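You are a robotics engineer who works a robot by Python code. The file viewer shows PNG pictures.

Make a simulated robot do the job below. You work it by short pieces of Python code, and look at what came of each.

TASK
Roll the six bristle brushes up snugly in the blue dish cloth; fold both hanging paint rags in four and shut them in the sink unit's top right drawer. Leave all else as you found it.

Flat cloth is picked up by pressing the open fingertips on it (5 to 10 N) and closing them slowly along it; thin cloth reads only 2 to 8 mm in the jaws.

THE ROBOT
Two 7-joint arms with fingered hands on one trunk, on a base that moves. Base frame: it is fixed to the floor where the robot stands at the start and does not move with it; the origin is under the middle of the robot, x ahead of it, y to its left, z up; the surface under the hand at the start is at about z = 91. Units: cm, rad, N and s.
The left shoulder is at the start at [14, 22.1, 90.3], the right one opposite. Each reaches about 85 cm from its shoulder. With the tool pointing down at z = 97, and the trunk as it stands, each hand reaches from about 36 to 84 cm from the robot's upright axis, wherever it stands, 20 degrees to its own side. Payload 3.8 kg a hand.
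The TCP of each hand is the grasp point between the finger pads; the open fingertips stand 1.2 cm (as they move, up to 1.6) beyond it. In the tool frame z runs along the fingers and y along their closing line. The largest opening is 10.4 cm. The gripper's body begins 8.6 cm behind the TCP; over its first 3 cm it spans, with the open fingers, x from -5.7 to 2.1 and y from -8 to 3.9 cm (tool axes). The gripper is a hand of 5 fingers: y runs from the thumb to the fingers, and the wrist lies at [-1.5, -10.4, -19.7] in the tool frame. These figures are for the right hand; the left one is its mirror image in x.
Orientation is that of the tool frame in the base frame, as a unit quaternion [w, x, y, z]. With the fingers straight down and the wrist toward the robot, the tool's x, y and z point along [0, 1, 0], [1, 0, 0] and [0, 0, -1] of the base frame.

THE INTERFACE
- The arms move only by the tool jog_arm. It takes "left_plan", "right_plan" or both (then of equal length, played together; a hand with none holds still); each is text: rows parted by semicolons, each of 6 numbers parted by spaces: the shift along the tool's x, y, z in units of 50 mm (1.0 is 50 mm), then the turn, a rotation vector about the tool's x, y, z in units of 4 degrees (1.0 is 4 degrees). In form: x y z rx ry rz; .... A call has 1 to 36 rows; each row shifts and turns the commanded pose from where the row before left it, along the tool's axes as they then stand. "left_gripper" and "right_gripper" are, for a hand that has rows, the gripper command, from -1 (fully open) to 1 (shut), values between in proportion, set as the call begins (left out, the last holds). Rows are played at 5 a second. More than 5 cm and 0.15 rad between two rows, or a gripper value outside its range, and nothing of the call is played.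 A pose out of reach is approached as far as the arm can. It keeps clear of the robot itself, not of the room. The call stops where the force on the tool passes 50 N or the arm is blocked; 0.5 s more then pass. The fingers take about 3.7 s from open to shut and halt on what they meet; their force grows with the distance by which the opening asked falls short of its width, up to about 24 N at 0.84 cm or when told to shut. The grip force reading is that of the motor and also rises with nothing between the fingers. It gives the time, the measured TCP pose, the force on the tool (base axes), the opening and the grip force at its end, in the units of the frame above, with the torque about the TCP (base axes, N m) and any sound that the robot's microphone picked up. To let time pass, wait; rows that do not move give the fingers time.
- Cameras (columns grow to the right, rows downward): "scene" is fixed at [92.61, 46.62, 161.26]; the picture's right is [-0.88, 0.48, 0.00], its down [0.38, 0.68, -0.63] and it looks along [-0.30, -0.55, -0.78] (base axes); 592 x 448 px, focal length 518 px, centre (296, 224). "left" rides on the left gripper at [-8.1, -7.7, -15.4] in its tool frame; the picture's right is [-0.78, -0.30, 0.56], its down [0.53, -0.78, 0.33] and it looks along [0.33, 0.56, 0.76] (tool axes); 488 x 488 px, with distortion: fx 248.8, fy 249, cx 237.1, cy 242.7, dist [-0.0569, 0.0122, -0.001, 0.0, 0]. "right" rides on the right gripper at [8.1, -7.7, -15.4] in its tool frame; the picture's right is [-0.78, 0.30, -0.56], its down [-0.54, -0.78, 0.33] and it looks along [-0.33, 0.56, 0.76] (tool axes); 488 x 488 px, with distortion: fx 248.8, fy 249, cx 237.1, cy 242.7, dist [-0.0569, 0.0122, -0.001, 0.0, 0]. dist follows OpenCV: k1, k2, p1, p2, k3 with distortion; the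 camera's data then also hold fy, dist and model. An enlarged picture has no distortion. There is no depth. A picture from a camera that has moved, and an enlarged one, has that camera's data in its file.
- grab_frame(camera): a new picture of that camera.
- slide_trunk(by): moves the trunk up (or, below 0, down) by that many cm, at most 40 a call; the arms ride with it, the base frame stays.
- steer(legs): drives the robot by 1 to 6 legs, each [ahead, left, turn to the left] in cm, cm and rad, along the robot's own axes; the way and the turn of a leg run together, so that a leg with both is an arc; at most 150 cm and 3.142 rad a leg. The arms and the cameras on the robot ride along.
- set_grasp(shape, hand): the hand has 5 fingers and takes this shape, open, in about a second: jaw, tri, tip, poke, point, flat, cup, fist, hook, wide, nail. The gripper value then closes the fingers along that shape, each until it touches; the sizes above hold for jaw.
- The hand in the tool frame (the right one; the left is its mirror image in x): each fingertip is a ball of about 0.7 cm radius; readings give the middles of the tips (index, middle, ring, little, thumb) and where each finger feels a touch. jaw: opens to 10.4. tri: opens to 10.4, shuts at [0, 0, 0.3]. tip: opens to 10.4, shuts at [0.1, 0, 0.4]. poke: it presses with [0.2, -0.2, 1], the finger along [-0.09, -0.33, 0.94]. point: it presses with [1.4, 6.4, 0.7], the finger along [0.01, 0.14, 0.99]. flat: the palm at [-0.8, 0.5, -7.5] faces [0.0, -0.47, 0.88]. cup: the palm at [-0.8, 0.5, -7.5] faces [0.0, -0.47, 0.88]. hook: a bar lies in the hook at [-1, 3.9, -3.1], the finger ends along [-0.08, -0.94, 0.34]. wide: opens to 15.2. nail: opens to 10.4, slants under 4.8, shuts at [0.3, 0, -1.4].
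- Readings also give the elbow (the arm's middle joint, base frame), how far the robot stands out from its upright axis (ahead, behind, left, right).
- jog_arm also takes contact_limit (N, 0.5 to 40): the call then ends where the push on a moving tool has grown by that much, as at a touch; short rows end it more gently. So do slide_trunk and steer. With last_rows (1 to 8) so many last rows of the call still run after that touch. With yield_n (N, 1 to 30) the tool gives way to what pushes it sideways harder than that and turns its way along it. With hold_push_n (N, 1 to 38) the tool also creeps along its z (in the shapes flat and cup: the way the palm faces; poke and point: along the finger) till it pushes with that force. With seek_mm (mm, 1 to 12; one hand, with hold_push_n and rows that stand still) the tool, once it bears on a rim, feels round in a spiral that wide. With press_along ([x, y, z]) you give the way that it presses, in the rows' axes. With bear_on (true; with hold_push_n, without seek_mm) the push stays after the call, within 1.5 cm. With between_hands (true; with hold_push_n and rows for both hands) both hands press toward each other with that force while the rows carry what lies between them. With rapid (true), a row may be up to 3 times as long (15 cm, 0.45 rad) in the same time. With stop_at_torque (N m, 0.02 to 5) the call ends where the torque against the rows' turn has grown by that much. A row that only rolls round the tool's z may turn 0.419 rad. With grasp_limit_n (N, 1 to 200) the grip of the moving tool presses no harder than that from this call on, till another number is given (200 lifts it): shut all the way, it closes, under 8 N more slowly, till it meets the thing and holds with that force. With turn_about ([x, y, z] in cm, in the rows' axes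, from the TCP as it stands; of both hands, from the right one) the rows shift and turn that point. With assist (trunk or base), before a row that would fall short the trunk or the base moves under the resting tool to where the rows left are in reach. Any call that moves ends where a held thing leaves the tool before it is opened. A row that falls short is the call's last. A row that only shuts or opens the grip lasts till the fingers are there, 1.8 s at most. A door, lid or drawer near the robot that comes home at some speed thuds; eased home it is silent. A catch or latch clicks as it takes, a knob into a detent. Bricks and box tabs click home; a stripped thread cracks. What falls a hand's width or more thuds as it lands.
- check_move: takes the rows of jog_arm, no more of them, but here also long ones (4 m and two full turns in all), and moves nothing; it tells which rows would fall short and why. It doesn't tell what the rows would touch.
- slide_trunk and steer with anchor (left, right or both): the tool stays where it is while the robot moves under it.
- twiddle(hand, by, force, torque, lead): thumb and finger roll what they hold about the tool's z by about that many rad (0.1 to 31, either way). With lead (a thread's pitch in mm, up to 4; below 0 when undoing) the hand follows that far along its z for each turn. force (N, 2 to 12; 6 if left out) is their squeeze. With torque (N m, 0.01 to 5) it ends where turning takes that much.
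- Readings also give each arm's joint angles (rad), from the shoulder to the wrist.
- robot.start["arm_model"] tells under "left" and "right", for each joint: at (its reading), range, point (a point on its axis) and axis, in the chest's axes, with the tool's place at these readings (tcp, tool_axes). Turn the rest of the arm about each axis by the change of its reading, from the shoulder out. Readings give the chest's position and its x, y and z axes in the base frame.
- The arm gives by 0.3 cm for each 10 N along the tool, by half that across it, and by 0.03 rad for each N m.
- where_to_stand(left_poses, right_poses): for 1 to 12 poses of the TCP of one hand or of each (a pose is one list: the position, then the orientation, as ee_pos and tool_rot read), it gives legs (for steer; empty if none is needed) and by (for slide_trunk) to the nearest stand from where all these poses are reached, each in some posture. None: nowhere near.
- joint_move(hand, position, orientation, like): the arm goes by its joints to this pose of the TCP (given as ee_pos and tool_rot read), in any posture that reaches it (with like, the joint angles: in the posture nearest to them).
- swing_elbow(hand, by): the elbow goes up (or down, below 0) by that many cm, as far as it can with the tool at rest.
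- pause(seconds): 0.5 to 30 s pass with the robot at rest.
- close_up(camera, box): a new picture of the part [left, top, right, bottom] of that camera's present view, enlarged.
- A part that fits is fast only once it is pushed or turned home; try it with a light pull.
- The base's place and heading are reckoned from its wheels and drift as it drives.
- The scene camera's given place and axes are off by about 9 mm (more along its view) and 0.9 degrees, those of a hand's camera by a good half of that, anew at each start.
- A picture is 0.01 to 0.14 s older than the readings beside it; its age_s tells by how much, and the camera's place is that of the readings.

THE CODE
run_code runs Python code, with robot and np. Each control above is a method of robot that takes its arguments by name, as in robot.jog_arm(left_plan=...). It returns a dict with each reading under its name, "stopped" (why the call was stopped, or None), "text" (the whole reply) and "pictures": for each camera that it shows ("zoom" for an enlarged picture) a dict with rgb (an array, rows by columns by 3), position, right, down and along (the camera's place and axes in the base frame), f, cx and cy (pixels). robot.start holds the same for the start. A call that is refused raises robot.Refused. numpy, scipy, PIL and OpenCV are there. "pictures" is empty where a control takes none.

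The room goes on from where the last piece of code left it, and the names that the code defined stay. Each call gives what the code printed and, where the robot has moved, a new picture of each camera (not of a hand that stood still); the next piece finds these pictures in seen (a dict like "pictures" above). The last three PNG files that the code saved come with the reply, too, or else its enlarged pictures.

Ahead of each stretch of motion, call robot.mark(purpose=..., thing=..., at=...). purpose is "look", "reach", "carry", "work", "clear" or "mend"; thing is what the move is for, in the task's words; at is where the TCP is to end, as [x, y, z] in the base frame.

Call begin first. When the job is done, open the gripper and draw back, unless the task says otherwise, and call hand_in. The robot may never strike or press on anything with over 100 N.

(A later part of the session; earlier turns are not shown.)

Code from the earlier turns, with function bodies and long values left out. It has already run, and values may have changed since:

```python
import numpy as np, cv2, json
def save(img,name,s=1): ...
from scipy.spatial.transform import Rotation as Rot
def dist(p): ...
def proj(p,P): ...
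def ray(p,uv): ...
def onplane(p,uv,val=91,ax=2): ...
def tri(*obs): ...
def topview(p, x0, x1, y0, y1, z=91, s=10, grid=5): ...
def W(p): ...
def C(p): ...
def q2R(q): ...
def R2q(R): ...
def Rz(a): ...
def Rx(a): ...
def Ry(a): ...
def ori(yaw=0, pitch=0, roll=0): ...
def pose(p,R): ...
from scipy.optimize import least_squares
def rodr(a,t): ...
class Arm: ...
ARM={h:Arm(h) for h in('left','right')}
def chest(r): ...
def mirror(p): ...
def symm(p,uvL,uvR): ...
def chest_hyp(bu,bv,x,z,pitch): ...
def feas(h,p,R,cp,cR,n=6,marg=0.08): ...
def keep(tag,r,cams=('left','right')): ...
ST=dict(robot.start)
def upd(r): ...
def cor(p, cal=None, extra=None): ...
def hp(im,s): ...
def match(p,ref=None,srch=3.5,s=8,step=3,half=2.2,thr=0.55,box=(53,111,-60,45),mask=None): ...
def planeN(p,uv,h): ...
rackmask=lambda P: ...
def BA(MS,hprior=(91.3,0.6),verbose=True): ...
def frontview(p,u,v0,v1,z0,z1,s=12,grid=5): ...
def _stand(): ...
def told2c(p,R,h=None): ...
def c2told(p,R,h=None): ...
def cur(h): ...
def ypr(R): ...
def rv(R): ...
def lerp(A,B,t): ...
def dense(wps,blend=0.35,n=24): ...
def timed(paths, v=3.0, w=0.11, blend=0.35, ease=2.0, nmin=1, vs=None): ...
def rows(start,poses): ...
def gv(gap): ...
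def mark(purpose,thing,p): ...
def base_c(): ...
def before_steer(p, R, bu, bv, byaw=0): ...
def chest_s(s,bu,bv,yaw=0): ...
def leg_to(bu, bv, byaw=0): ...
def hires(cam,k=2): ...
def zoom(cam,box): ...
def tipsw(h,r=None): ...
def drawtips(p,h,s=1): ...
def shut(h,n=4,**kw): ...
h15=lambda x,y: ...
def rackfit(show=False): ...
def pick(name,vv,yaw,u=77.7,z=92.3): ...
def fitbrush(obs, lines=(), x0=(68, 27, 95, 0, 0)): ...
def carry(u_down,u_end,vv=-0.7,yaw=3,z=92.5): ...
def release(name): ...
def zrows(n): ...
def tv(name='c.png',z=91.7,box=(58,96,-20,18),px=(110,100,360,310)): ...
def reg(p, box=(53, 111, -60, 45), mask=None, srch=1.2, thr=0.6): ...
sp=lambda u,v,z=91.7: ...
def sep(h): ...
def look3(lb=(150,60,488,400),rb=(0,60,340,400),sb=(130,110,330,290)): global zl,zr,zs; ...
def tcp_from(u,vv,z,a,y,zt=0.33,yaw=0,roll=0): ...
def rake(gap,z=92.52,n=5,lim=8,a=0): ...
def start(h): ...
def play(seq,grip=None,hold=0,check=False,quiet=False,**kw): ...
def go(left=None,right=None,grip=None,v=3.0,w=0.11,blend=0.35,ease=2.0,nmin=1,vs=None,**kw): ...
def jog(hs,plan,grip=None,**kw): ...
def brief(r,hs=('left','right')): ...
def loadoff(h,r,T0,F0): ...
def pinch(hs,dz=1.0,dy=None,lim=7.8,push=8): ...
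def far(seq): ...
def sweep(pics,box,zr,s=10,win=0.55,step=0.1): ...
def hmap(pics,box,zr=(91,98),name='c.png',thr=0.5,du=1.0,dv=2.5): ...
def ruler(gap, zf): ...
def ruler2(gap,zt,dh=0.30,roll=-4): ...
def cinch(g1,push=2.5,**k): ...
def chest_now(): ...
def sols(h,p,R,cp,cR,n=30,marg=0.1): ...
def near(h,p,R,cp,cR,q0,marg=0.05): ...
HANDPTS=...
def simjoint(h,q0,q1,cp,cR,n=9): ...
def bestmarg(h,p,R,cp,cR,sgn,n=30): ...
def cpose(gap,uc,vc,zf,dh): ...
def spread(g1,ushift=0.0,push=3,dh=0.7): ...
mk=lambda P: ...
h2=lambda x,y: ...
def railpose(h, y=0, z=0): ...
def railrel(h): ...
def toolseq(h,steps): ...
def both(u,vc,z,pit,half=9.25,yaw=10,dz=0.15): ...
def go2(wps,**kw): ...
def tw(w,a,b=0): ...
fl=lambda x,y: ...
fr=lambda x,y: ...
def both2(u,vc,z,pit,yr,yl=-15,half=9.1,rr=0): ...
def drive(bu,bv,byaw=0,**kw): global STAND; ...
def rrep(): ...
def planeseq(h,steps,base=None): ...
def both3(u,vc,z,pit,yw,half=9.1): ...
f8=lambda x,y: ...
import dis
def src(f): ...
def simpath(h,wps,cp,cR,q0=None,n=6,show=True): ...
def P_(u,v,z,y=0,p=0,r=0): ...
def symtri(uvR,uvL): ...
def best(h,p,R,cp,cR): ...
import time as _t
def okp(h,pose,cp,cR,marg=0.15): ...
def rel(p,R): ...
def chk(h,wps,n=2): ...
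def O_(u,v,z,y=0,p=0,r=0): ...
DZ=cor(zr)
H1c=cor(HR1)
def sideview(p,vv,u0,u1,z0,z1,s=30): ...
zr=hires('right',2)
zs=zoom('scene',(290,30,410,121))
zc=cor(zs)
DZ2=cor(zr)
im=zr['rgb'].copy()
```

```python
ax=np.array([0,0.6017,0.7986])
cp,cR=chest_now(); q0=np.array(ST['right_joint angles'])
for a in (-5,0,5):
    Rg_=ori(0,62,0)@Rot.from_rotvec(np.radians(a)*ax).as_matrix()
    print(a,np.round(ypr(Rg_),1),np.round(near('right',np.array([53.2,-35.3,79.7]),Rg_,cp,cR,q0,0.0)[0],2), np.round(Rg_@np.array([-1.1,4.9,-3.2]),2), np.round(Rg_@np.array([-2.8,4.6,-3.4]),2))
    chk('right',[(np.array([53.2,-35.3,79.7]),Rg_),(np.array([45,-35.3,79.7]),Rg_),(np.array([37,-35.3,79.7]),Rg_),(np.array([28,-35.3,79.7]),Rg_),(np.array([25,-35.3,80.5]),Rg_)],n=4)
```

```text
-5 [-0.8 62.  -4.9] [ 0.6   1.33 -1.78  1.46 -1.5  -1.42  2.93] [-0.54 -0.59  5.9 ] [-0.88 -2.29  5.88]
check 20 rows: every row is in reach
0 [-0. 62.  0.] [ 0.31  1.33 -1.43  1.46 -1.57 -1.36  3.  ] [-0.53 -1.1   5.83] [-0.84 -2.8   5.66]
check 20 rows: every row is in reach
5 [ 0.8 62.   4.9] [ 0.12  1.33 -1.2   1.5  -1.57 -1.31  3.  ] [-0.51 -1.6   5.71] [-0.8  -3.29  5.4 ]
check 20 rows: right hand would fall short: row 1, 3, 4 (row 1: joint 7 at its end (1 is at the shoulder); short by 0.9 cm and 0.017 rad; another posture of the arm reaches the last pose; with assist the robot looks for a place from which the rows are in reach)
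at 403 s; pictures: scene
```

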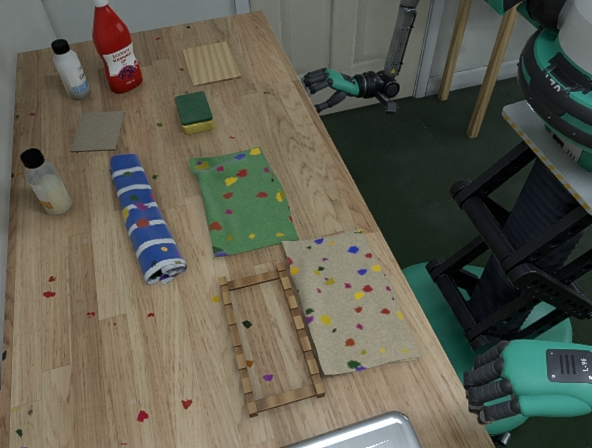

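```python
RH=ori(0,62,0)@Rot.from_rotvec(np.radians(-4)*ax).as_matrix()
r=go(right=[(np.array([53.2,-35.3,79.65]),RH)],v=0.5,w=0.03,contact_limit=6)
if not r['stopped']:
    r=jog(['right'],zrows(4),grip=0,grasp_limit_n=20) if False else shut('right',4,grasp_limit_n=20)
print(ST.get('right_touch'))
zr=zoom('right',(130,150,370,390))
```

```text
stopped: None t 405.1
  right uvz [ 53.03 -35.34  79.7 ] ypr [-0.4 62.3 -3.8] F [ 0.  -0.2  0. ] gap 2.83 grip 0.1 q [ 0.59  1.33 -1.77  1.45 -1.5  -1.43  2.95]
stopped: None t 407.1
  right uvz [ 53.2  -35.37  79.56] ypr [-0.4 62.1 -4. ] F [ 3.7 -0.9  0. ] gap 0.12 grip 20.1 q [ 0.59  1.32 -1.77  1.45 -1.51 -1.43  2.95]
   > right_mean force: [1.15, -0.47, 0.2]
   > right_touch: [[0.68, 0.5, -0.15], [-1.11, 0.16, 0.04], [-2.75, 0.32, -0.08], [-4.38, 0.09, -0.72], [0.1, -0.54, -0.25]]
[[0.69, 0.62, 0.42], [-1.13, 0.72, 0.33], [-2.76, 0.78, 0.09], [-4.18, 0.43, -1.24], [0.06, -0.88, 0.18]]
[[0.68, 0.5, -0.15], [-1.11, 0.16, 0.04], [-2.75, 0.32, -0.08], [-4.38, 0.09, -0.72], [0.1, -0.54, -0.25]]
at 407 s; pictures: scene, right, 829_zoom.png
```

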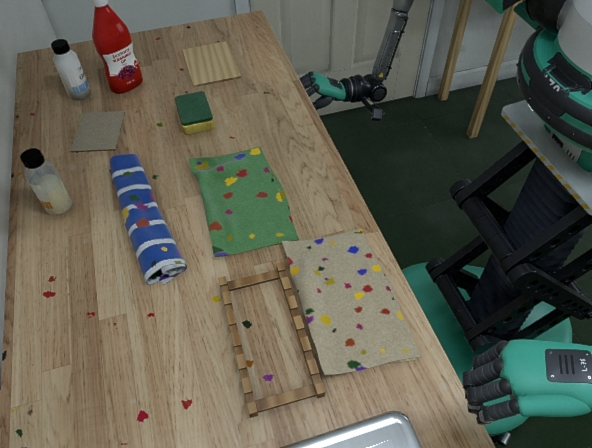

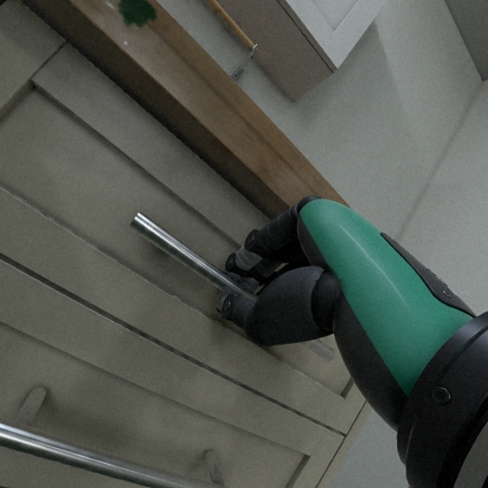

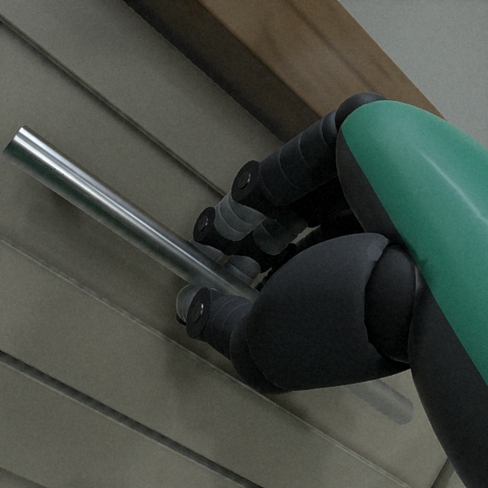

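```python
p0_,R0_=start('right')
mark('work','top right drawer',p0_+np.array([-26,0,0]))
r=go(right=[(p0_+np.array([-3,0,0]),R0_)],v=0.5,ease=1.0,contact_limit=28)
if not r['stopped'] and abs(C(r['right_contact_force'])[0])<25:
    r=go(right=[(p0_+np.array([-26,0,0]),R0_)],v=1.6,ease=2.5)
print(sep('right'), ST.get('right_touch'))
s=hires('scene',2); save(s['rgb'],'a.png')
```

```text
stopped: None t 409.2
  right uvz [ 50.24 -35.38  79.54] ypr [-0.4 62.1 -4. ] F [ 3.3 -0.8  0. ] gap 0.17 grip 20.0 q [ 0.55  1.36 -1.79  1.49 -1.52 -1.49  2.94]
   > right_touch: [[0.62, 0.49, -0.1], [-0.99, 0.37, -0.1], [-2.8, 0.3, -0.15], [-4.28, 0.1, -0.7], [0.12, -0.62, -0.27]]
stopped: None t 413.1
  right uvz [ 27.19 -35.35  79.51] ypr [-0.5 62.  -4. ] F [ 3.4  1.3 -1.5] gap 0.07 grip 20.3 q [-0.19  1.36 -1.58  1.49 -1.63 -2.01  2.92]
   > right_touch: [[0.64, 0.3, -0.27], [-1.1, 0.23, -0.06], [-2.57, 0.2, -0.21], [-4.34, -0.01, -0.9], [0.1, -0.63, -0.29]]
[1.58 2.  ] [[0.64, 0.3, -0.27], [-1.1, 0.23, -0.06], [-2.57, 0.2, -0.21], [-4.34, -0.01, -0.9], [0.1, -0.63, -0.29]]
at 413 s; pictures: scene, right, a.png
```

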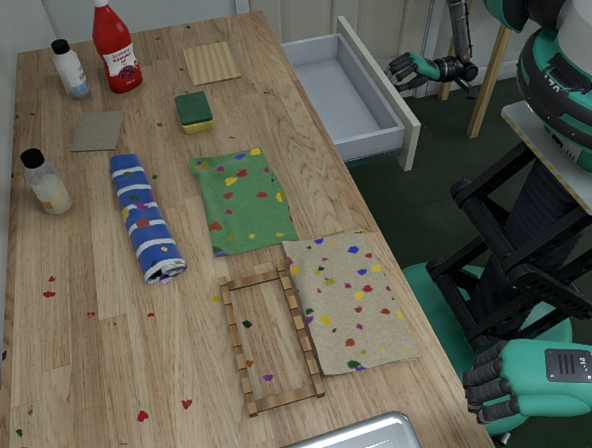

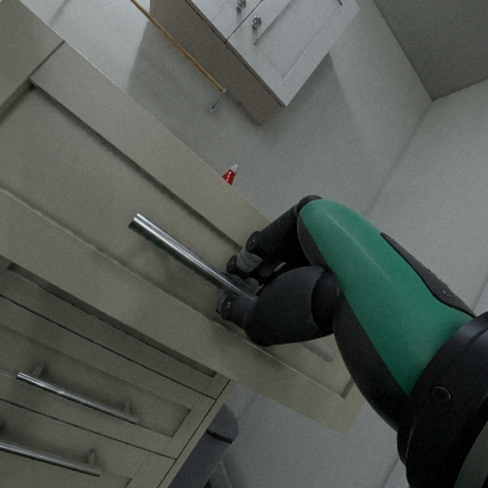

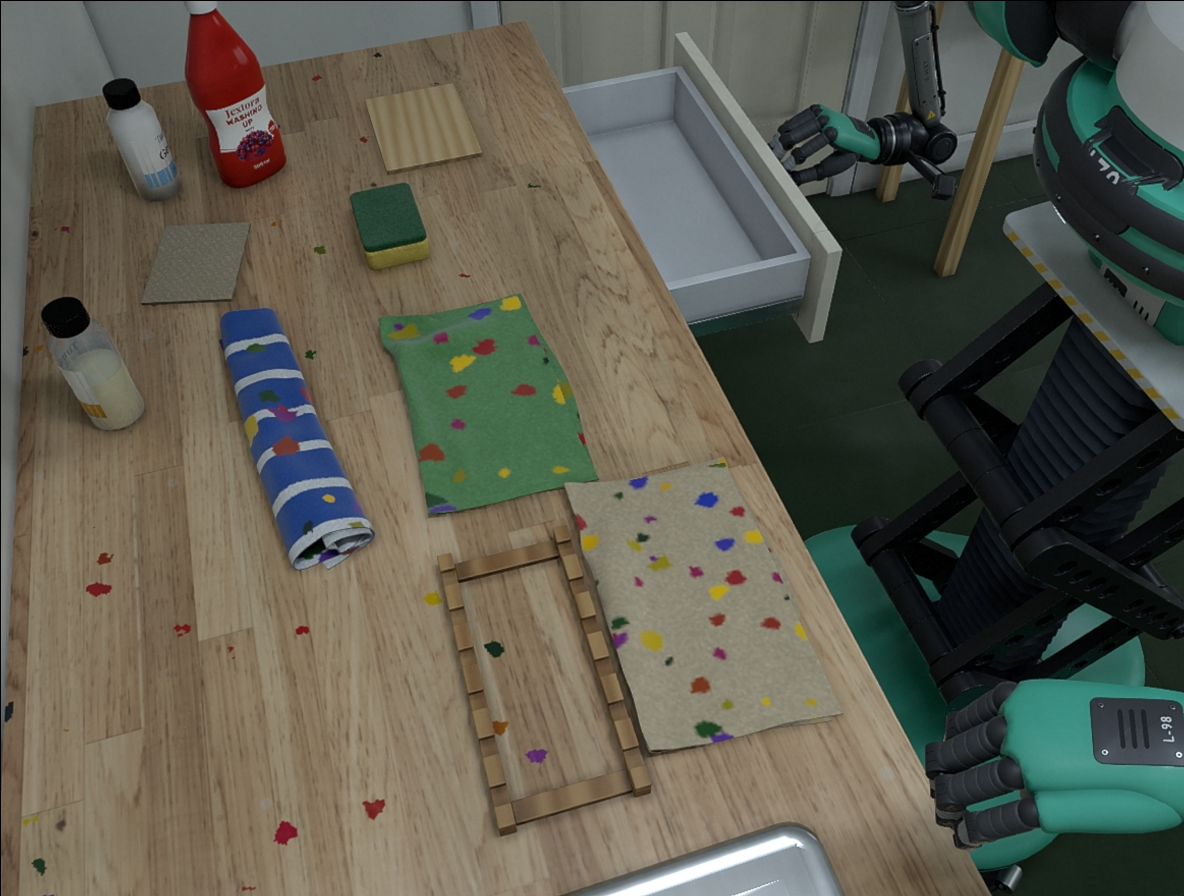

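```python
sc1=cor(s)
zs=zoom('scene',(270,5,450,185)); zd=cor(zs); save(zs['rgb'],'a.png',2); print(zs['rgb'].shape)
for nm_,uv in [('panel far outer',(688,32)),('panel near outer',(841,250)),('panel near inner',(828,253))]:
    print(nm_,np.round(onplane(sc1,uv,86.6),1))
print('panel near bottom',np.round(onplane(sc1,(822,340),-12.1,1),1))
for nm_,uv in [('box near outer top corner',(810,259)),('box far outer',(682,67))]:
    print(nm_,[np.round(onplane(sc1,uv,z),1) for z in (82,83,84,85)])
save(topview(sc1,50,86,-16,42,z=91.7,s=20),'b.png')
```

```text
(448, 592, 3)
panel far outer [ 30.5 -60.7  86.6]
panel near outer [ 30.6 -12.6  86.6]
panel near inner [ 32.1 -12.5  86.6]
panel near bottom [ 30.7 -12.1  73.1]
box near outer top corner [array([ 31.5, -16.9,  82. ]), array([ 32.2, -15.9,  83. ]), array([ 32.8, -14.9,  84. ]), array([ 33.4, -13.9,  85. ])]
box far outer [array([ 31.4, -59.8,  82. ]), array([ 32. , -58.3,  83. ]), array([ 32.7, -56.7,  84. ]), array([ 33.3, -55.2,  85. ])]
at 413 s; pictures: a.png, b.png
```

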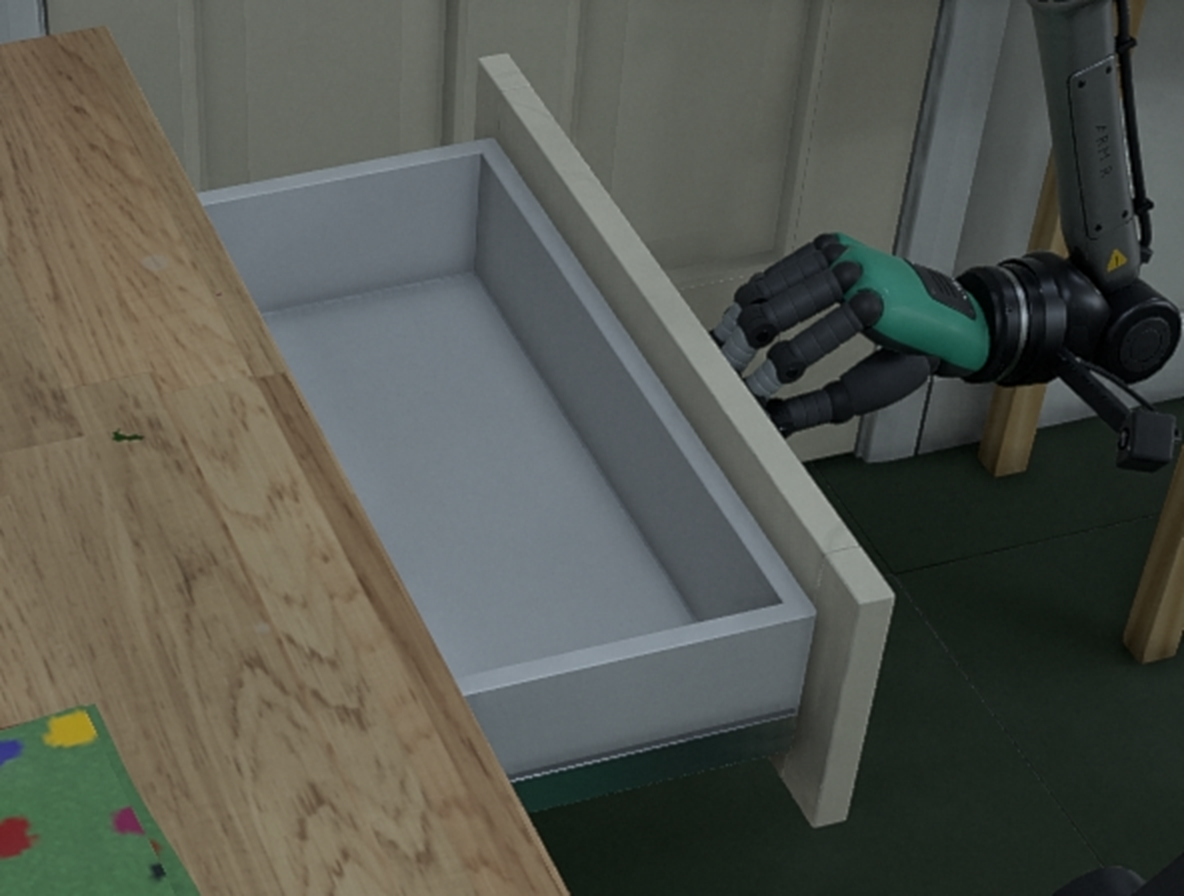

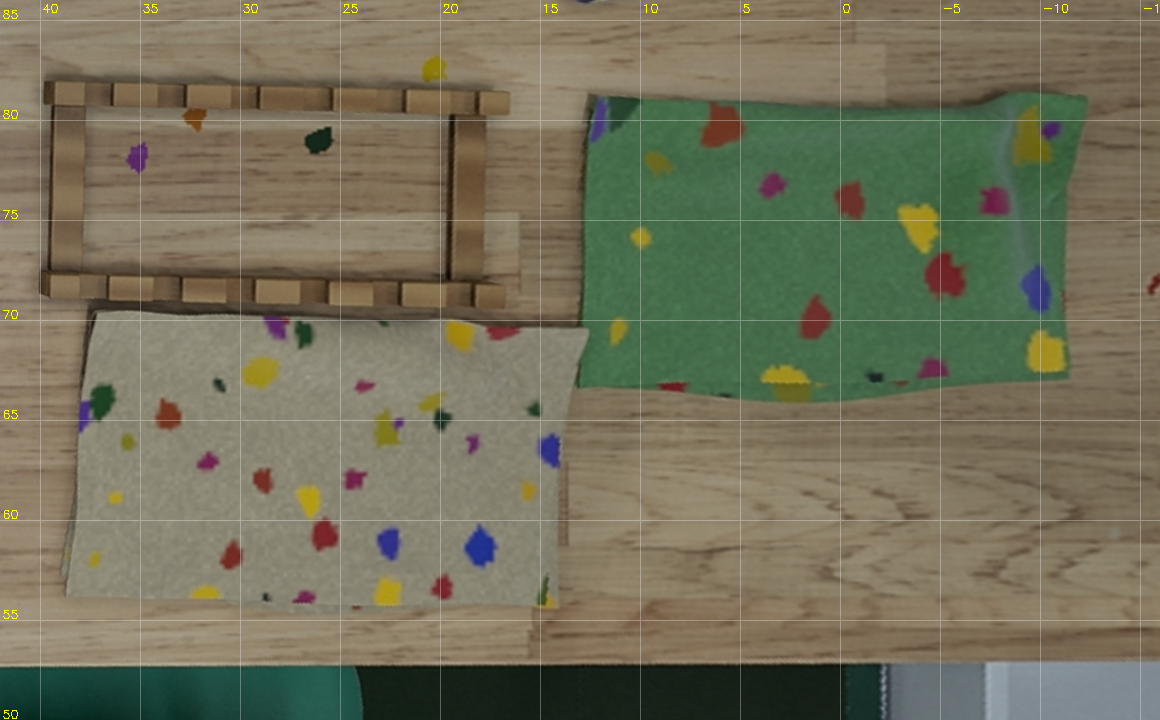

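```python
tc=onplane(zd,(483/2,153/2),83.1); print('inner far top',np.round(tc,1),'floor',np.round(onplane(zd,(473/2,272/2),tc[1],1),1), 'inner near top',np.round(onplane(zd,(781/2,602/2),83.1),1))
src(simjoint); print(np.round(HANDPTS,1) if not isinstance(HANDPTS,dict) else HANDPTS)
cp,cR=chest_now()
ex=[P_(24.3,-35.6,81.3,0,55,-4),P_(23.5,-36.5,87,0,42,-4),P_(28,-38,94,3,30,-4)]
chk('right',ex,n=4)
qa=simpath('right',[cur('right')]+ex,cp,cR)
for S_ in sols('right',np.array([62.5,22,100]),ori(90,0,0),cp,cR,n=20): print(np.round(S_[0],2),np.round(S_[1]))
qb=near('right',np.array([62.5,22,100]),ori(90,0,0),cp,cR,np.array([1.59,0.15,-1.6,1.2,-1.25,0.96,2.5]))[0]; print(np.round(qb,2))
simjoint('right',qa,qb,cp,cR,n=11)
```

```text
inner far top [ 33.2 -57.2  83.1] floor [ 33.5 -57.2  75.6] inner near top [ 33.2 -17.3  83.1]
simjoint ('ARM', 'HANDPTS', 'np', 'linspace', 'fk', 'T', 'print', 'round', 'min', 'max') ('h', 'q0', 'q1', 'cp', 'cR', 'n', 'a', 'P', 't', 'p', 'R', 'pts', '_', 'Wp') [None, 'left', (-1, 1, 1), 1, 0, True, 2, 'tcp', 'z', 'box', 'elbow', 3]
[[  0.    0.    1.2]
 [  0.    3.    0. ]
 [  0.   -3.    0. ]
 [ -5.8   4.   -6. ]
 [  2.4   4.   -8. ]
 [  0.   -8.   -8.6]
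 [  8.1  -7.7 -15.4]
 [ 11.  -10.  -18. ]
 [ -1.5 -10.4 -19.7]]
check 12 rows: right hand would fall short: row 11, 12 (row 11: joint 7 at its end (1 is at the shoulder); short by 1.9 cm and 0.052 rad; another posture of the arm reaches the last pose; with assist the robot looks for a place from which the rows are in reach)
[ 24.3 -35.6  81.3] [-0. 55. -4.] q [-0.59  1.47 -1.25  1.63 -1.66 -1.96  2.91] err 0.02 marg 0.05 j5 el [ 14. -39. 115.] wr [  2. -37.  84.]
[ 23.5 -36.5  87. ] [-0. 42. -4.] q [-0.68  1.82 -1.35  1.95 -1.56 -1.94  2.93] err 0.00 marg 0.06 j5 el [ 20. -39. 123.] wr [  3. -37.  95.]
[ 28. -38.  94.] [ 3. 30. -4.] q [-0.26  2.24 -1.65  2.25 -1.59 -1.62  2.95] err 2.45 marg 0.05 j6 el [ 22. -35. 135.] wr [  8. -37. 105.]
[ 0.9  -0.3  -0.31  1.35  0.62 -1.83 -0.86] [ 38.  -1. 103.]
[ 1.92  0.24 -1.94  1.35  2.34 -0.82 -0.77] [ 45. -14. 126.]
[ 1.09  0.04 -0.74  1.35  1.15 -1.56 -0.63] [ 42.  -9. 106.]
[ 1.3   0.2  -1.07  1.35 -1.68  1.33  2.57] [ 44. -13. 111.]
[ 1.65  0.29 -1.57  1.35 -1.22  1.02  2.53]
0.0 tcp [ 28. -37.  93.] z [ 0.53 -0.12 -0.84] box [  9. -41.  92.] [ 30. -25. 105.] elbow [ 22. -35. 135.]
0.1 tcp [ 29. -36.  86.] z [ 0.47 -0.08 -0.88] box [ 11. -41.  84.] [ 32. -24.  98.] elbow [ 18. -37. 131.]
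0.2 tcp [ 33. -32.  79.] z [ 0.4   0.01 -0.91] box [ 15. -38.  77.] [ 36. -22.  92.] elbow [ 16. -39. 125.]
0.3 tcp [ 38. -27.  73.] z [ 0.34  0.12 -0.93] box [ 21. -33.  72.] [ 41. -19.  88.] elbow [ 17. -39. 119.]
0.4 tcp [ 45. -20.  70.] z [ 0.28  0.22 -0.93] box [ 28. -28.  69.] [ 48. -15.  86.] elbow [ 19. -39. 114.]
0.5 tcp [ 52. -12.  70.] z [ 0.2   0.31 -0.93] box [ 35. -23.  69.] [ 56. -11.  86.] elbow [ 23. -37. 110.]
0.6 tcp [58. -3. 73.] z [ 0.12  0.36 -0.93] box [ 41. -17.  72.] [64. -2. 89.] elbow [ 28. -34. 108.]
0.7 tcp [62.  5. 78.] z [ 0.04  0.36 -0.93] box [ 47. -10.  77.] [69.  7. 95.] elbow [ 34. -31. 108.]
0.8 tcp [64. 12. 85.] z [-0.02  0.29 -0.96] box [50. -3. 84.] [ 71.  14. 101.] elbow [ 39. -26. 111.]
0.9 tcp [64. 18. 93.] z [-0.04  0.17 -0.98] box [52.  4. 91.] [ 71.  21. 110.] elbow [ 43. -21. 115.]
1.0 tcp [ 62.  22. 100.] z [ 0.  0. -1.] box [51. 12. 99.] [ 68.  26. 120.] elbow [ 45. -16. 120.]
at 413 s; pictures: scene
```

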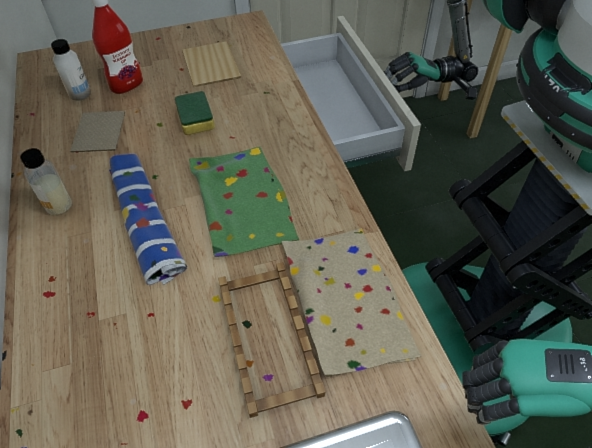

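```python
A_=ARM['right']
def FK(q,cp=cp,cR=cR):
    p,R,pts,_=A_.fk(np.array(q,float),True)
    return cp+cR@p, cR@R, cp+(cR@np.array(pts).T).T
q_now=np.array(ST['right_joint angles'])
p_,R_,pts_=FK(q_now); print(np.round(p_,1),np.round(ypr(R_),1),np.round(pts_[3]))
rng=np.array(robot.start['arm_model']['right']['range'])
def design(q0,qend,Ps,j5s,j6s):
    out=[];q=q0.copy();N=len(Ps)
    for i,(P,j5,j6) in enumerate(zip(Ps,j5s,j6s)):
        t=(i+1)/N; ref=q0+(qend-q0)*t
        def f(x):
            qq=np.r_[x[:5],j5,j6]; p,R,_=FK(qq)
            return np.r_[(p-P)*1.0,(x-q[:5])*1.0,(x-ref[:5])*0.8]
        r=least_squares(f,np.clip(q[:5],rng[:5,0]+0.11,rng[:5,1]-0.11),bounds=(rng[:5,0]+0.1,rng[:5,1]-0.1))
        q=np.r_[r.x,j5,j6]; p,R,pts=FK(q); out.append((p,R))
        print(np.round(p,1),np.round(ypr(R)),np.round(q,2),np.round(pts[3]))
    return out
qs=simpath('right',[cur('right'),ex[0]],cp,cR,show=False)
from scipy.interpolate import CubicSpline
K=np.array([[24.3,-35.6,81.3],[24.5,-36.5,88],[31,-37.5,93],[45,-36,96.5],[57,-22,98],[62,0,99],[63,22,98]])
d_=np.r_[0,np.cumsum(np.linalg.norm(np.diff(K,axis=0),axis=1))]
cs_=CubicSpline(d_,K); tt=np.linspace(0,d_[-1],21)[1:]
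qb=near('right',K[-1],ori(90,0,0),cp,cR,qb)[0]
j5s=np.interp(tt,[0,8,20,35,55,80,d_[-1]],[qs[5],-1.6,-0.9,0.1,0.9,1.1,qb[5]])
j6s=np.interp(tt,[0,15,50,d_[-1]],[qs[6],2.6,2.3,qb[6]])
PATH=design(qs,qb,cs_(tt),j5s,j6s)
play({'right':[ex[0]]+PATH+[P_(63,26,94,90,0)]},check=True)
```

```text
[ 27.1 -35.4  79.5] [-0.4 62.  -4. ] [ 14. -38. 111.]
[ 23.8 -36.2  86.1] [ 25.  35. -12.] [-0.55  1.9  -1.43  1.83 -1.87 -1.75  2.81] [ 21. -39. 125.]
[ 26.  -36.9  89.8] [ 40.  22. -20.] [-0.38  2.18 -1.51  1.98 -1.98 -1.53  2.72] [ 23. -36. 133.]
[ 29.9 -37.4  92.4] [ 51.  11. -30.] [-0.17  2.39 -1.52  2.13 -2.02 -1.26  2.62] [ 22. -32. 139.]
[ 34.5 -37.7  94.2] [ 52.   6. -38.] [ 0.11  2.47 -1.51  2.23 -2.01 -0.99  2.57] [ 16. -31. 141.]
[ 39.1 -37.6  95.4] [ 49.   4. -43.] [ 0.37  2.47 -1.47  2.31 -1.94 -0.69  2.53] [ 11. -31. 140.]
[ 43.5 -36.6  96.2] [ 51.  -2. -43.] [ 0.48  2.43 -1.32  2.35 -1.82 -0.38  2.49] [  9. -31. 139.]
[ 47.5 -34.6  96.8] [ 52.  -5. -40.] [ 0.6   2.32 -1.18  2.35 -1.69 -0.07  2.45] [  9. -33. 136.]
[ 50.9 -31.6  97.2] [ 52.  -4. -35.] [ 0.71  2.17 -1.08  2.31 -1.57  0.18  2.41] [  9. -36. 132.]
[ 53.8 -27.8  97.6] [ 52.  -0. -29.] [ 0.79  2.   -1.03  2.24 -1.46  0.37  2.37] [ 11. -38. 128.]
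[ 56.3 -23.6  97.9] [ 55.   2. -23.] [ 0.88  1.81 -0.99  2.16 -1.37  0.55  2.33] [ 14. -39. 124.]
[ 58.2 -19.2  98.2] [ 60.   4. -16.] [ 0.96  1.62 -0.98  2.06 -1.3   0.74  2.3 ] [ 18. -39. 121.]
[ 59.6 -14.7  98.4] [64.  6. -8.] [ 1.04  1.42 -1.    1.95 -1.26  0.9   2.33] [ 23. -39. 117.]
[ 60.7 -10.2  98.7] [67.  9. -3.] [ 1.11  1.29 -1.04  1.88 -1.22  0.94  2.35] [ 26. -37. 116.]
[61.4 -5.7 98.9] [70. 11.  1.] [ 1.17  1.16 -1.1   1.81 -1.19  0.98  2.37] [ 30. -36. 115.]
[61.9 -1.1 99. ] [74. 12.  4.] [ 1.24  1.02 -1.15  1.74 -1.18  1.02  2.39] [ 33. -34. 114.]
[62.2  3.5 99. ] [79. 11.  5.] [ 1.3   0.88 -1.21  1.67 -1.19  1.05  2.41] [ 36. -31. 114.]
[62.4  8.1 99. ] [83.  9.  6.] [ 1.37  0.72 -1.27  1.58 -1.2   1.09  2.43] [ 40. -27. 114.]
[62.6 12.7 98.8] [85.  8.  6.] [ 1.42  0.59 -1.34  1.5  -1.22  1.07  2.45] [ 42. -24. 115.]
[62.7 17.4 98.5] [87.  7.  5.] [ 1.47  0.46 -1.41  1.43 -1.23  1.03  2.48] [ 44. -20. 115.]
[63. 22. 98.] [88.  5.  2.] [ 1.52  0.32 -1.47  1.33 -1.26  1.    2.5 ] [ 45. -16. 116.]
check 22 rows: right hand would fall short: row 11, 12, 13, 14, 15, 16, 17, 18, 19, 20, 21, 22 (row 11: joint 2, 7 at its end (1 is at the shoulder); short by 4.4 cm and 0.122 rad; another posture of the arm reaches the last pose; with assist the robot looks for a place from which the rows are in reach)
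at 413 s; pictures: scene
```

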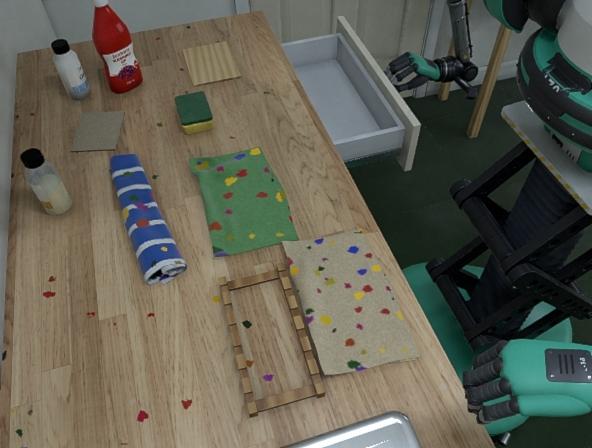

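```python
import itertools
def chkq(h,wps,n=2):
    seq=[];A=start(h)
    for B in wps:
        for t in np.linspace(0,1,n+1)[1:]: seq.append(lerp(A,B,t))
        A=B
    r=robot.check_move(**{h+'_plan':rows(start(h),seq)})
    tx=[l for l in r['text'].split('\n') if 'reach' in l or 'short' in l]
    return 'every row' in r['text'], tx[0][:110] if tx else r['text'][:100]
res=[]
t0=_t.time()
for (y1,p1),(v2,y2,p2),(y3,p3) in itertools.product([(0,45),(-15,42)],[(-30,-20,40),(-30,-5,35),(-38,-15,30),(-22,-25,35),(-38,-35,30)],[(-5,20),(20,15),(45,8)]):
    wps=[ex[0],P_(25,-36,89,y1,p1,-4),P_(47,v2,95,y2,p2),P_(62,-10,98,y3,p3),P_(63,24,97,90,0)]
    ok,tx=chkq('right',wps)
    print((y1,p1),(v2,y2,p2),(y3,p3),ok,'' if ok else tx[28:])
    if _t.time()-t0>150: break
```

```text
(0, 45) (-30, -20, 40) (-5, 20) False  row 6, 7, 8, 9, 10 (row 6: joint 4 at its end (1 is at the shoulder); short by 3.
(0, 45) (-30, -20, 40) (20, 15) False  row 6, 7, 8, 9, 10 (row 6: joint 4 at its end (1 is at the shoulder); short by 3.
(0, 45) (-30, -20, 40) (45, 8) False  row 6, 7 (row 6: joint 4 at its end (1 is at the shoulder); short by 3.6 cm and 0
(0, 45) (-30, -5, 35) (-5, 20) False  row 7, 8, 9 (row 7: joint 4 at its end (1 is at the shoulder); short by 8.0 cm an
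(0, 45) (-30, -5, 35) (20, 15) False  row 10 (row 10: joint 1, 2 at its end (1 is at the shoulder); short by 10.4 cm an
(0, 45) (-30, -5, 35) (45, 8) False  row 10 (row 10: joint 1, 2 at its end (1 is at the shoulder); short by 11.6 cm an
(0, 45) (-38, -15, 30) (-5, 20) False  row 10 (row 10: joint 1, 2 at its end (1 is at the shoulder); short by 9.8 cm and
(0, 45) (-38, -15, 30) (20, 15) False  row 10 (row 10: joint 1, 2 at its end (1 is at the shoulder); short by 10.4 cm an
(0, 45) (-38, -15, 30) (45, 8) False  row 10 (row 10: joint 1, 2 at its end (1 is at the shoulder); short by 11.6 cm an
(0, 45) (-22, -25, 35) (-5, 20) False  row 6, 7, 8, 9, 10 (row 6: joint 4 at its end (1 is at the shoulder); short by 13
(0, 45) (-22, -25, 35) (20, 15) False  row 6, 7, 8, 9, 10 (row 6: joint 4 at its end (1 is at the shoulder); short by 13
(0, 45) (-22, -25, 35) (45, 8) False  row 6, 7, 8, 9, 10 (row 6: joint 4 at its end (1 is at the shoulder); short by 13
(0, 45) (-38, -35, 30) (-5, 20) False  row 7, 8 (row 7: joint 4 at its end (1 is at the shoulder); short by 9.0 cm and 0
(0, 45) (-38, -35, 30) (20, 15) False  row 10 (row 10: joint 1, 2 at its end (1 is at the shoulder); short by 10.4 cm an
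(0, 45) (-38, -35, 30) (45, 8) False  row 10 (row 10: joint 1, 2 at its end (1 is at the shoulder); short by 11.6 cm an
(-15, 42) (-30, -20, 40) (-5, 20) False  row 6, 7, 8, 9, 10 (row 6: joint 4 at its end (1 is at the shoulder); short by 6.
(-15, 42) (-30, -20, 40) (20, 15) False  row 6, 7, 8, 9, 10 (row 6: joint 4 at its end (1 is at the shoulder); short by 6.
(-15, 42) (-30, -20, 40) (45, 8) False  row 6, 7 (row 6: joint 4 at its end (1 is at the shoulder); short by 6.7 cm and 0
(-15, 42) (-30, -5, 35) (-5, 20) False  row 7, 8, 9 (row 7: joint 4 at its end (1 is at the shoulder); short by 8.0 cm an
(-15, 42) (-30, -5, 35) (20, 15) False  row 10 (row 10: joint 1, 2 at its end (1 is at the shoulder); short by 10.4 cm an
(-15, 42) (-30, -5, 35) (45, 8) False  row 10 (row 10: joint 1, 2 at its end (1 is at the shoulder); short by 11.6 cm an
(-15, 42) (-38, -15, 30) (-5, 20) False  row 10 (row 10: joint 1, 2 at its end (1 is at the shoulder); short by 9.8 cm and
(-15, 42) (-38, -15, 30) (20, 15) False  row 10 (row 10: joint 1, 2 at its end (1 is at the shoulder); short by 10.4 cm an
(-15, 42) (-38, -15, 30) (45, 8) False  row 10 (row 10: joint 1, 2 at its end (1 is at the shoulder); short by 11.6 cm an
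(-15, 42) (-22, -25, 35) (-5, 20) False  row 5, 6, 7, 8, 9, 10 (row 5: joint 4 at its end (1 is at the shoulder); short by
(-15, 42) (-22, -25, 35) (20, 15) False  row 5, 6, 7, 8, 9, 10 (row 5: joint 4 at its end (1 is at the shoulder); short by
(-15, 42) (-22, -25, 35) (45, 8) False  row 5, 6, 7, 8, 9, 10 (row 5: joint 4 at its end (1 is at the shoulder); short by
(-15, 42) (-38, -35, 30) (-5, 20) False  row 7, 8 (row 7: joint 4 at its end (1 is at the shoulder); short by 9.0 cm and 0
(-15, 42) (-38, -35, 30) (20, 15) False  row 10 (row 10: joint 1, 2 at its end (1 is at the shoulder); short by 10.4 cm an
(-15, 42) (-38, -35, 30) (45, 8) False  row 10 (row 10: joint 1, 2 at its end (1 is at the shoulder); short by 11.6 cm an
at 413 s; pictures: scene
```

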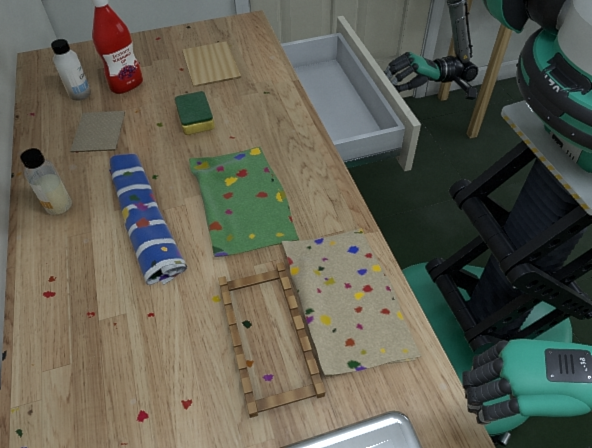

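```python
t0=_t.time(); good=[]
for (v1,y1,p1),(u2,v2,y2,p2),(u3,v3,y3,p3) in itertools.product([(-38,0,50),(-42,-10,48)],[(52,-42,-10,42),(56,-40,0,35),(52,-45,-25,35),(55,-40,15,30)],[(64,-18,10,20),(64,-18,40,12),(64,-20,65,8)]):
    wps=[ex[0],P_(25,v1,90,y1,p1,-4),P_(u2,v2,95,y2,p2),P_(u3,v3,98,y3,p3),P_(63,24,97,90,0)]
    ok,tx=chkq('right',wps)
    print((v1,y1,p1),(u2,v2,y2,p2),(u3,v3,y3,p3),ok,'' if ok else tx[28:90])
    if ok: good.append(wps)
    if _t.time()-t0>150: break
```

```text
(-38, 0, 50) (52, -42, -10, 42) (64, -18, 10, 20) False  row 5, 6, 7, 9, 10 (row 5: joint 7 at its end (1 is at the sh
(-38, 0, 50) (52, -42, -10, 42) (64, -18, 40, 12) False  row 5, 6, 7, 8, 9 (row 5: joint 7 at its end (1 is at the sho
(-38, 0, 50) (52, -42, -10, 42) (64, -20, 65, 8) False  row 5, 6, 7, 8, 9, 10 (row 5: joint 7 at its end (1 is at the
(-38, 0, 50) (56, -40, 0, 35) (64, -18, 10, 20) False  row 5, 6, 7, 9, 10 (row 5: joint 7 at its end (1 is at the sh
(-38, 0, 50) (56, -40, 0, 35) (64, -18, 40, 12) False  row 5, 6, 7, 8, 9 (row 5: joint 7 at its end (1 is at the sho
(-38, 0, 50) (56, -40, 0, 35) (64, -20, 65, 8) False  row 5, 6, 7, 8, 9, 10 (row 5: joint 7 at its end (1 is at the
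(-38, 0, 50) (52, -45, -25, 35) (64, -18, 10, 20) False  row 5, 6, 9, 10 (row 5: joint 7 at its end (1 is at the shoul
(-38, 0, 50) (52, -45, -25, 35) (64, -18, 40, 12) False  row 5, 6, 10 (row 5: joint 7 at its end (1 is at the shoulder
(-38, 0, 50) (52, -45, -25, 35) (64, -20, 65, 8) False  row 5, 6, 7 (row 5: joint 7 at its end (1 is at the shoulder)
(-38, 0, 50) (55, -40, 15, 30) (64, -18, 10, 20) False  row 5, 6, 7, 8, 9, 10 (row 5: joint 7 at its end (1 is at the
(-38, 0, 50) (55, -40, 15, 30) (64, -18, 40, 12) False  row 5, 6, 7, 8, 9, 10 (row 5: joint 7 at its end (1 is at the
(-38, 0, 50) (55, -40, 15, 30) (64, -20, 65, 8) False  row 5, 6, 7, 8, 9, 10 (row 5: joint 7 at its end (1 is at the
(-42, -10, 48) (52, -42, -10, 42) (64, -18, 10, 20) False  row 4, 5, 6, 9, 10 (row 4: joint 7 at its end (1 is at the sh
(-42, -10, 48) (52, -42, -10, 42) (64, -18, 40, 12) False  row 4, 5, 6 (row 4: joint 7 at its end (1 is at the shoulder)
(-42, -10, 48) (52, -42, -10, 42) (64, -20, 65, 8) False  row 4, 5, 6, 7, 8, 9, 10 (row 4: joint 7 at its end (1 is at 
(-42, -10, 48) (56, -40, 0, 35) (64, -18, 10, 20) False  row 4, 5, 6, 7, 9, 10 (row 4: joint 7 at its end (1 is at the
(-42, -10, 48) (56, -40, 0, 35) (64, -18, 40, 12) False  row 4, 5, 6, 7, 8, 9 (row 4: joint 7 at its end (1 is at the 
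(-42, -10, 48) (56, -40, 0, 35) (64, -20, 65, 8) False  row 4, 5, 6, 7, 8, 9, 10 (row 4: joint 7 at its end (1 is at 
(-42, -10, 48) (52, -45, -25, 35) (64, -18, 10, 20) False  row 4, 5, 6 (row 4: joint 7 at its end (1 is at the shoulder)
(-42, -10, 48) (52, -45, -25, 35) (64, -18, 40, 12) False  row 4, 5, 6, 10 (row 4: joint 7 at its end (1 is at the shoul
(-42, -10, 48) (52, -45, -25, 35) (64, -20, 65, 8) False  row 4, 5, 6 (row 4: joint 7 at its end (1 is at the shoulder)
(-42, -10, 48) (55, -40, 15, 30) (64, -18, 10, 20) False  row 4, 5, 6, 7, 9, 10 (row 4: joint 7 at its end (1 is at the
(-42, -10, 48) (55, -40, 15, 30) (64, -18, 40, 12) False  row 4, 5, 6, 7, 8, 9 (row 4: joint 7 at its end (1 is at the 
(-42, -10, 48) (55, -40, 15, 30) (64, -20, 65, 8) False  row 4, 5, 6, 7, 8, 9, 10 (row 4: joint 7 at its end (1 is at
at 413 s; pictures: scene
```

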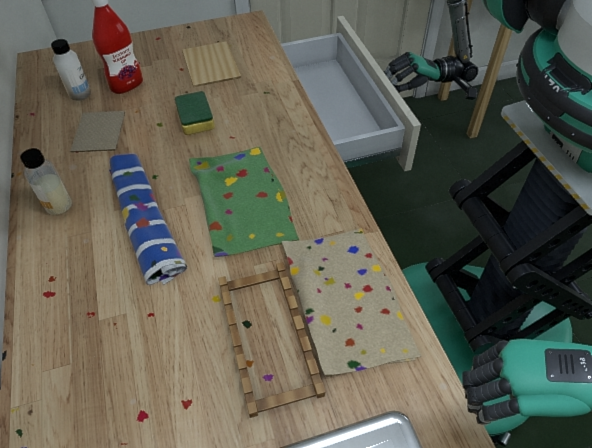

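```python
def PA(u,v,z,y,p,a): return (np.array([u,v,z],float),ori(y,p,0)@Rot.from_rotvec(np.radians(a)*ax).as_matrix())
t0=_t.time(); good=[]
for a,(u2,v2,y2,p2),(u3,v3,y3,p3,a3) in itertools.product([-20,-35],[(52,-42,-10,42),(56,-38,0,38),(54,-40,-20,40),(54,-34,-10,45)],[(66,-18,0,25,-25),(66,-15,25,18,-20),(64,-18,40,12,-10)]):
    wps=[ex[0],PA(25,-38,91,0,50,a*0.6),PA(u2,v2,96,y2,p2,a),PA(u3,v3,99,y3,p3,a3),P_(63,24,97,90,0)]
    ok,tx=chkq('right',wps)
    print(a,(u2,v2,y2,p2),(u3,v3,y3,p3,a3),ok,'' if ok else tx[28:90])
    if ok: good.append(wps)
    if _t.time()-t0>150: break
```

```text
-20 (52, -42, -10, 42) (66, -18, 0, 25, -25) False  row 10 (row 10: joint 1, 2 at its end (1 is at the shoulder);
-20 (52, -42, -10, 42) (66, -15, 25, 18, -20) False  row 10 (row 10: joint 1, 2 at its end (1 is at the shoulder);
-20 (52, -42, -10, 42) (64, -18, 40, 12, -10) True 
-20 (56, -38, 0, 38) (66, -18, 0, 25, -25) False  row 10 (row 10: joint 1, 2 at its end (1 is at the shoulder);
-20 (56, -38, 0, 38) (66, -15, 25, 18, -20) False  row 10 (row 10: joint 1, 2 at its end (1 is at the shoulder);
-20 (56, -38, 0, 38) (64, -18, 40, 12, -10) False  row 8 (row 8: joint 7 at its end (1 is at the shoulder); shor
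-20 (54, -40, -20, 40) (66, -18, 0, 25, -25) False  row 10 (row 10: joint 1, 2 at its end (1 is at the shoulder);
-20 (54, -40, -20, 40) (66, -15, 25, 18, -20) False  row 10 (row 10: joint 1, 2 at its end (1 is at the shoulder);
-20 (54, -40, -20, 40) (64, -18, 40, 12, -10) True 
-20 (54, -34, -10, 45) (66, -18, 0, 25, -25) False  row 10 (row 10: joint 1, 2 at its end (1 is at the shoulder);
-20 (54, -34, -10, 45) (66, -15, 25, 18, -20) False  row 10 (row 10: joint 1, 2 at its end (1 is at the shoulder);
-20 (54, -34, -10, 45) (64, -18, 40, 12, -10) True 
-35 (52, -42, -10, 42) (66, -18, 0, 25, -25) False  row 10 (row 10: joint 1, 2 at its end (1 is at the shoulder);
-35 (52, -42, -10, 42) (66, -15, 25, 18, -20) False  row 10 (row 10: joint 1, 2 at its end (1 is at the shoulder);
-35 (52, -42, -10, 42) (64, -18, 40, 12, -10) True 
-35 (56, -38, 0, 38) (66, -18, 0, 25, -25) False  row 10 (row 10: joint 1, 2 at its end (1 is at the shoulder);
-35 (56, -38, 0, 38) (66, -15, 25, 18, -20) False  row 10 (row 10: joint 1, 2 at its end (1 is at the shoulder);
-35 (56, -38, 0, 38) (64, -18, 40, 12, -10) False  row 8 (row 8: joint 7 at its end (1 is at the shoulder); shor
-35 (54, -40, -20, 40) (66, -18, 0, 25, -25) False  row 10 (row 10: joint 1, 2 at its end (1 is at the shoulder);
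-35 (54, -40, -20, 40) (66, -15, 25, 18, -20) False  row 10 (row 10: joint 1, 2 at its end (1 is at the shoulder);
-35 (54, -40, -20, 40) (64, -18, 40, 12, -10) False  row 10 (row 10: joint 1, 2 at its end (1 is at the shoulder);
-35 (54, -34, -10, 45) (66, -18, 0, 25, -25) False  row 10 (row 10: joint 1, 2 at its end (1 is at the shoulder);
-35 (54, -34, -10, 45) (66, -15, 25, 18, -20) False  row 10 (row 10: joint 1, 2 at its end (1 is at the shoulder);
-35 (54, -34, -10, 45) (64, -18, 40, 12, -10) True
at 413 s; pictures: scene
```

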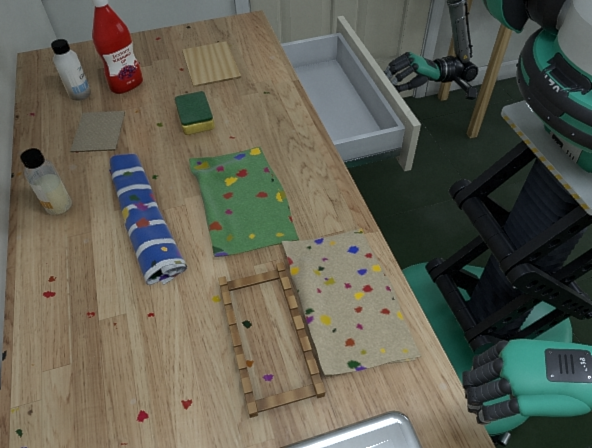

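```python
def decomp(f):
    line=None;out=[]
    for i in dis.get_instructions(f):
        if i.positions.lineno!=line:
            line=i.positions.lineno; out.append('\n%s:'%line)
        if i.opname.startswith(('LOAD','STORE','BINARY_OP','COMPARE','UNARY')) and i.argrepr: out.append(i.argrepr.replace(' + NULL','').replace('|self',''))
        elif i.opname.startswith(('CALL','FOR','RETURN','POP_JUMP','UNARY')): out.append('<'+i.opname[:4]+'>')
    print(' '.join(out))
decomp(pinch); decomp(loadoff); decomp(jog)
WB=[ex[0],PA(25,-38,91,0,50,-14),PA(54,-36,96,-10,44,-24),PA(64,-18,99,40,12,-10),P_(63.1,22,98.5,88,0.3,3),P_(63.1,25.9,94,90,0.3,4)]
sq=timed({'right':[start('right')]+WB},v=3.0,w=0.11)
play(sq,check=True)
for p,R in sq['right'][::2]:
    Wp=p+(R@np.array(HANDPTS).T).T
    print(np.round(p),np.round(ypr(R)),'lowest',np.round(Wp[Wp[:,2].argmin()],1))
```

```text
6: 
7: dy <POP_> dy 
8: hs h <FOR_> h, h C ST h '_torque' + <CALL> T0 h hs h <FOR_> h, h C ST h '_contact_force' + <CALL> F0 h 
9: jog hs, hs h <FOR_> h, h '0 ' dy get h 0 <CALL> 5 / '.3f' <FORM> ' ' dz 0.4 * 5 / '.3f' <FORM> ' 0 0 0;0 0 ' dz 0.35 * 5 / '.3f' <FORM> ' 0 0 0;0 0 ' dz 0.25 * 5 / '.3f' <FORM> ' 0 0 0;' zrows 3 <CALL> + h push ('hold_push_n',) <CALL> r 
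10: range 3 <CALL> <FOR_> it 
11: hs h <FOR_> h, h loadoff h, r T0, h F0, h <CALL> ST h '_finger_gap' + 2 / 0.8 + / off h print 'load balance (+fingers,-thumb)' off items <CALL> h o <FOR_> h, o h round o 2 <CALL> o h <CALL> 
12: max <code object <genexpr> at 0x7f1e896c7d30, file "code71", line 12> off values <CALL> <CALL> <CALL> 0.5 bool(<) <POP_> 
14: jog hs, off items <CALL> h o <FOR_> h, o h '0 0 0 ' abs o <CALL> 0.3 bool(>) <POP_> -0.9 o * 0 4 / '.3f' <FORM> ' 0 0;' zrows 2 <CALL> + o h push ('hold_push_n',) <CALL> r 
10: 
15: int 3 ST hs 0 '_finger_gap' + 1.5 * + <CALL> n 
16: jog hs zrows n <CALL> 0 push, lim ('grip', 'hold_push_n', 'grasp_limit_n') <CALL> r print hs h <FOR_> h, h sep h <CALL> h <CALL> r <RETU> 
None: 
8: h 
None: 
8: h 
None: 
9: h 
None: 
11: h 
None: 
11: o h 
None: 
14: o h 
None: 
16: h

2: 
3: cur h <CALL> 1 R, R T C r, h '_torque' + <CALL> T0 - @ T, R T C r, h '_contact_force' + <CALL> F0 - @ F 
5: abs F 2 <CALL> 1 bool(>) <POP_> T 0 100 * 1.15 F 1 * + F 2 / <RETU> 0.0 <RETU>

30: 
31: hs h <FOR_> h, h '_plan' + isinstance plan dict <CALL> <POP_> plan, h plan a h 
32: grip <POP_> 
33: hs <FOR_> h gv grip <CALL> a, h '_gripper' + 
34: upd robot jog_arm () a kw <CALL> <CALL> r brief r, hs <CALL> 
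35: hs <FOR_> h CMD pop h None <CALL> 
36: r <RETU> 
None: 
31: h
check 38 rows: every row is in reach
[ 27. -35.  80.] [-0. 60. -4.] lowest [ 15.1 -35.5  77.3]
[ 25. -36.  84.] [ 0. 54. -7.] lowest [ 22.7 -36.6  81.8]
[ 26. -38.  90.] [  0.  50. -13.] lowest [ 24.1 -38.1  87.4]
[ 31. -38.  92.] [ -1.  48. -16.] lowest [ 29.5 -38.1  89.8]
[ 37. -37.  93.] [ -2.  47. -18.] lowest [ 35.3 -37.7  91. ]
[ 43. -37.  94.] [ -4.  46. -20.] lowest [ 41.1 -37.3  92.1]
[ 49. -36.  95.] [ -3.  43. -22.] lowest [ 46.8 -36.5  93.3]
[ 54. -33.  96.] [  3.  38. -23.] lowest [ 52.  -34.2  94.6]
[ 58. -29.  97.] [ 15.  29. -21.] lowest [ 55.4 -30.4  95.8]
[ 60. -25.  98.] [ 28.  22. -17.] lowest [ 60.6 -25.2  96.7]
[ 62. -20.  98.] [ 39.  16. -12.] lowest [ 62.5 -20.3  97.3]
[ 63. -14.  99.] [49. 11. -9.] lowest [ 63.6 -14.4  97.6]
[64. -8. 99.] [56.  8. -6.] lowest [63.9 -8.4 97.7]
[64. -2. 99.] [63.  6. -4.] lowest [63.8 -2.4 97.6]
[64.  4. 99.] [69.  4. -3.] lowest [63.6  3.6 97.5]
[63.  9. 99.] [75.  3. -1.] lowest [63.4  9.5 97.5]
[63. 15. 98.] [81.  2.  1.] lowest [63.2 15.5 97.2]
[63. 21. 98.] [87.  0.  3.] lowest [63.1 21.4 96.5]
[63. 25. 95.] [90.  0.  4.] lowest [63.  25.4 93.4]
at 413 s; pictures: scene
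```

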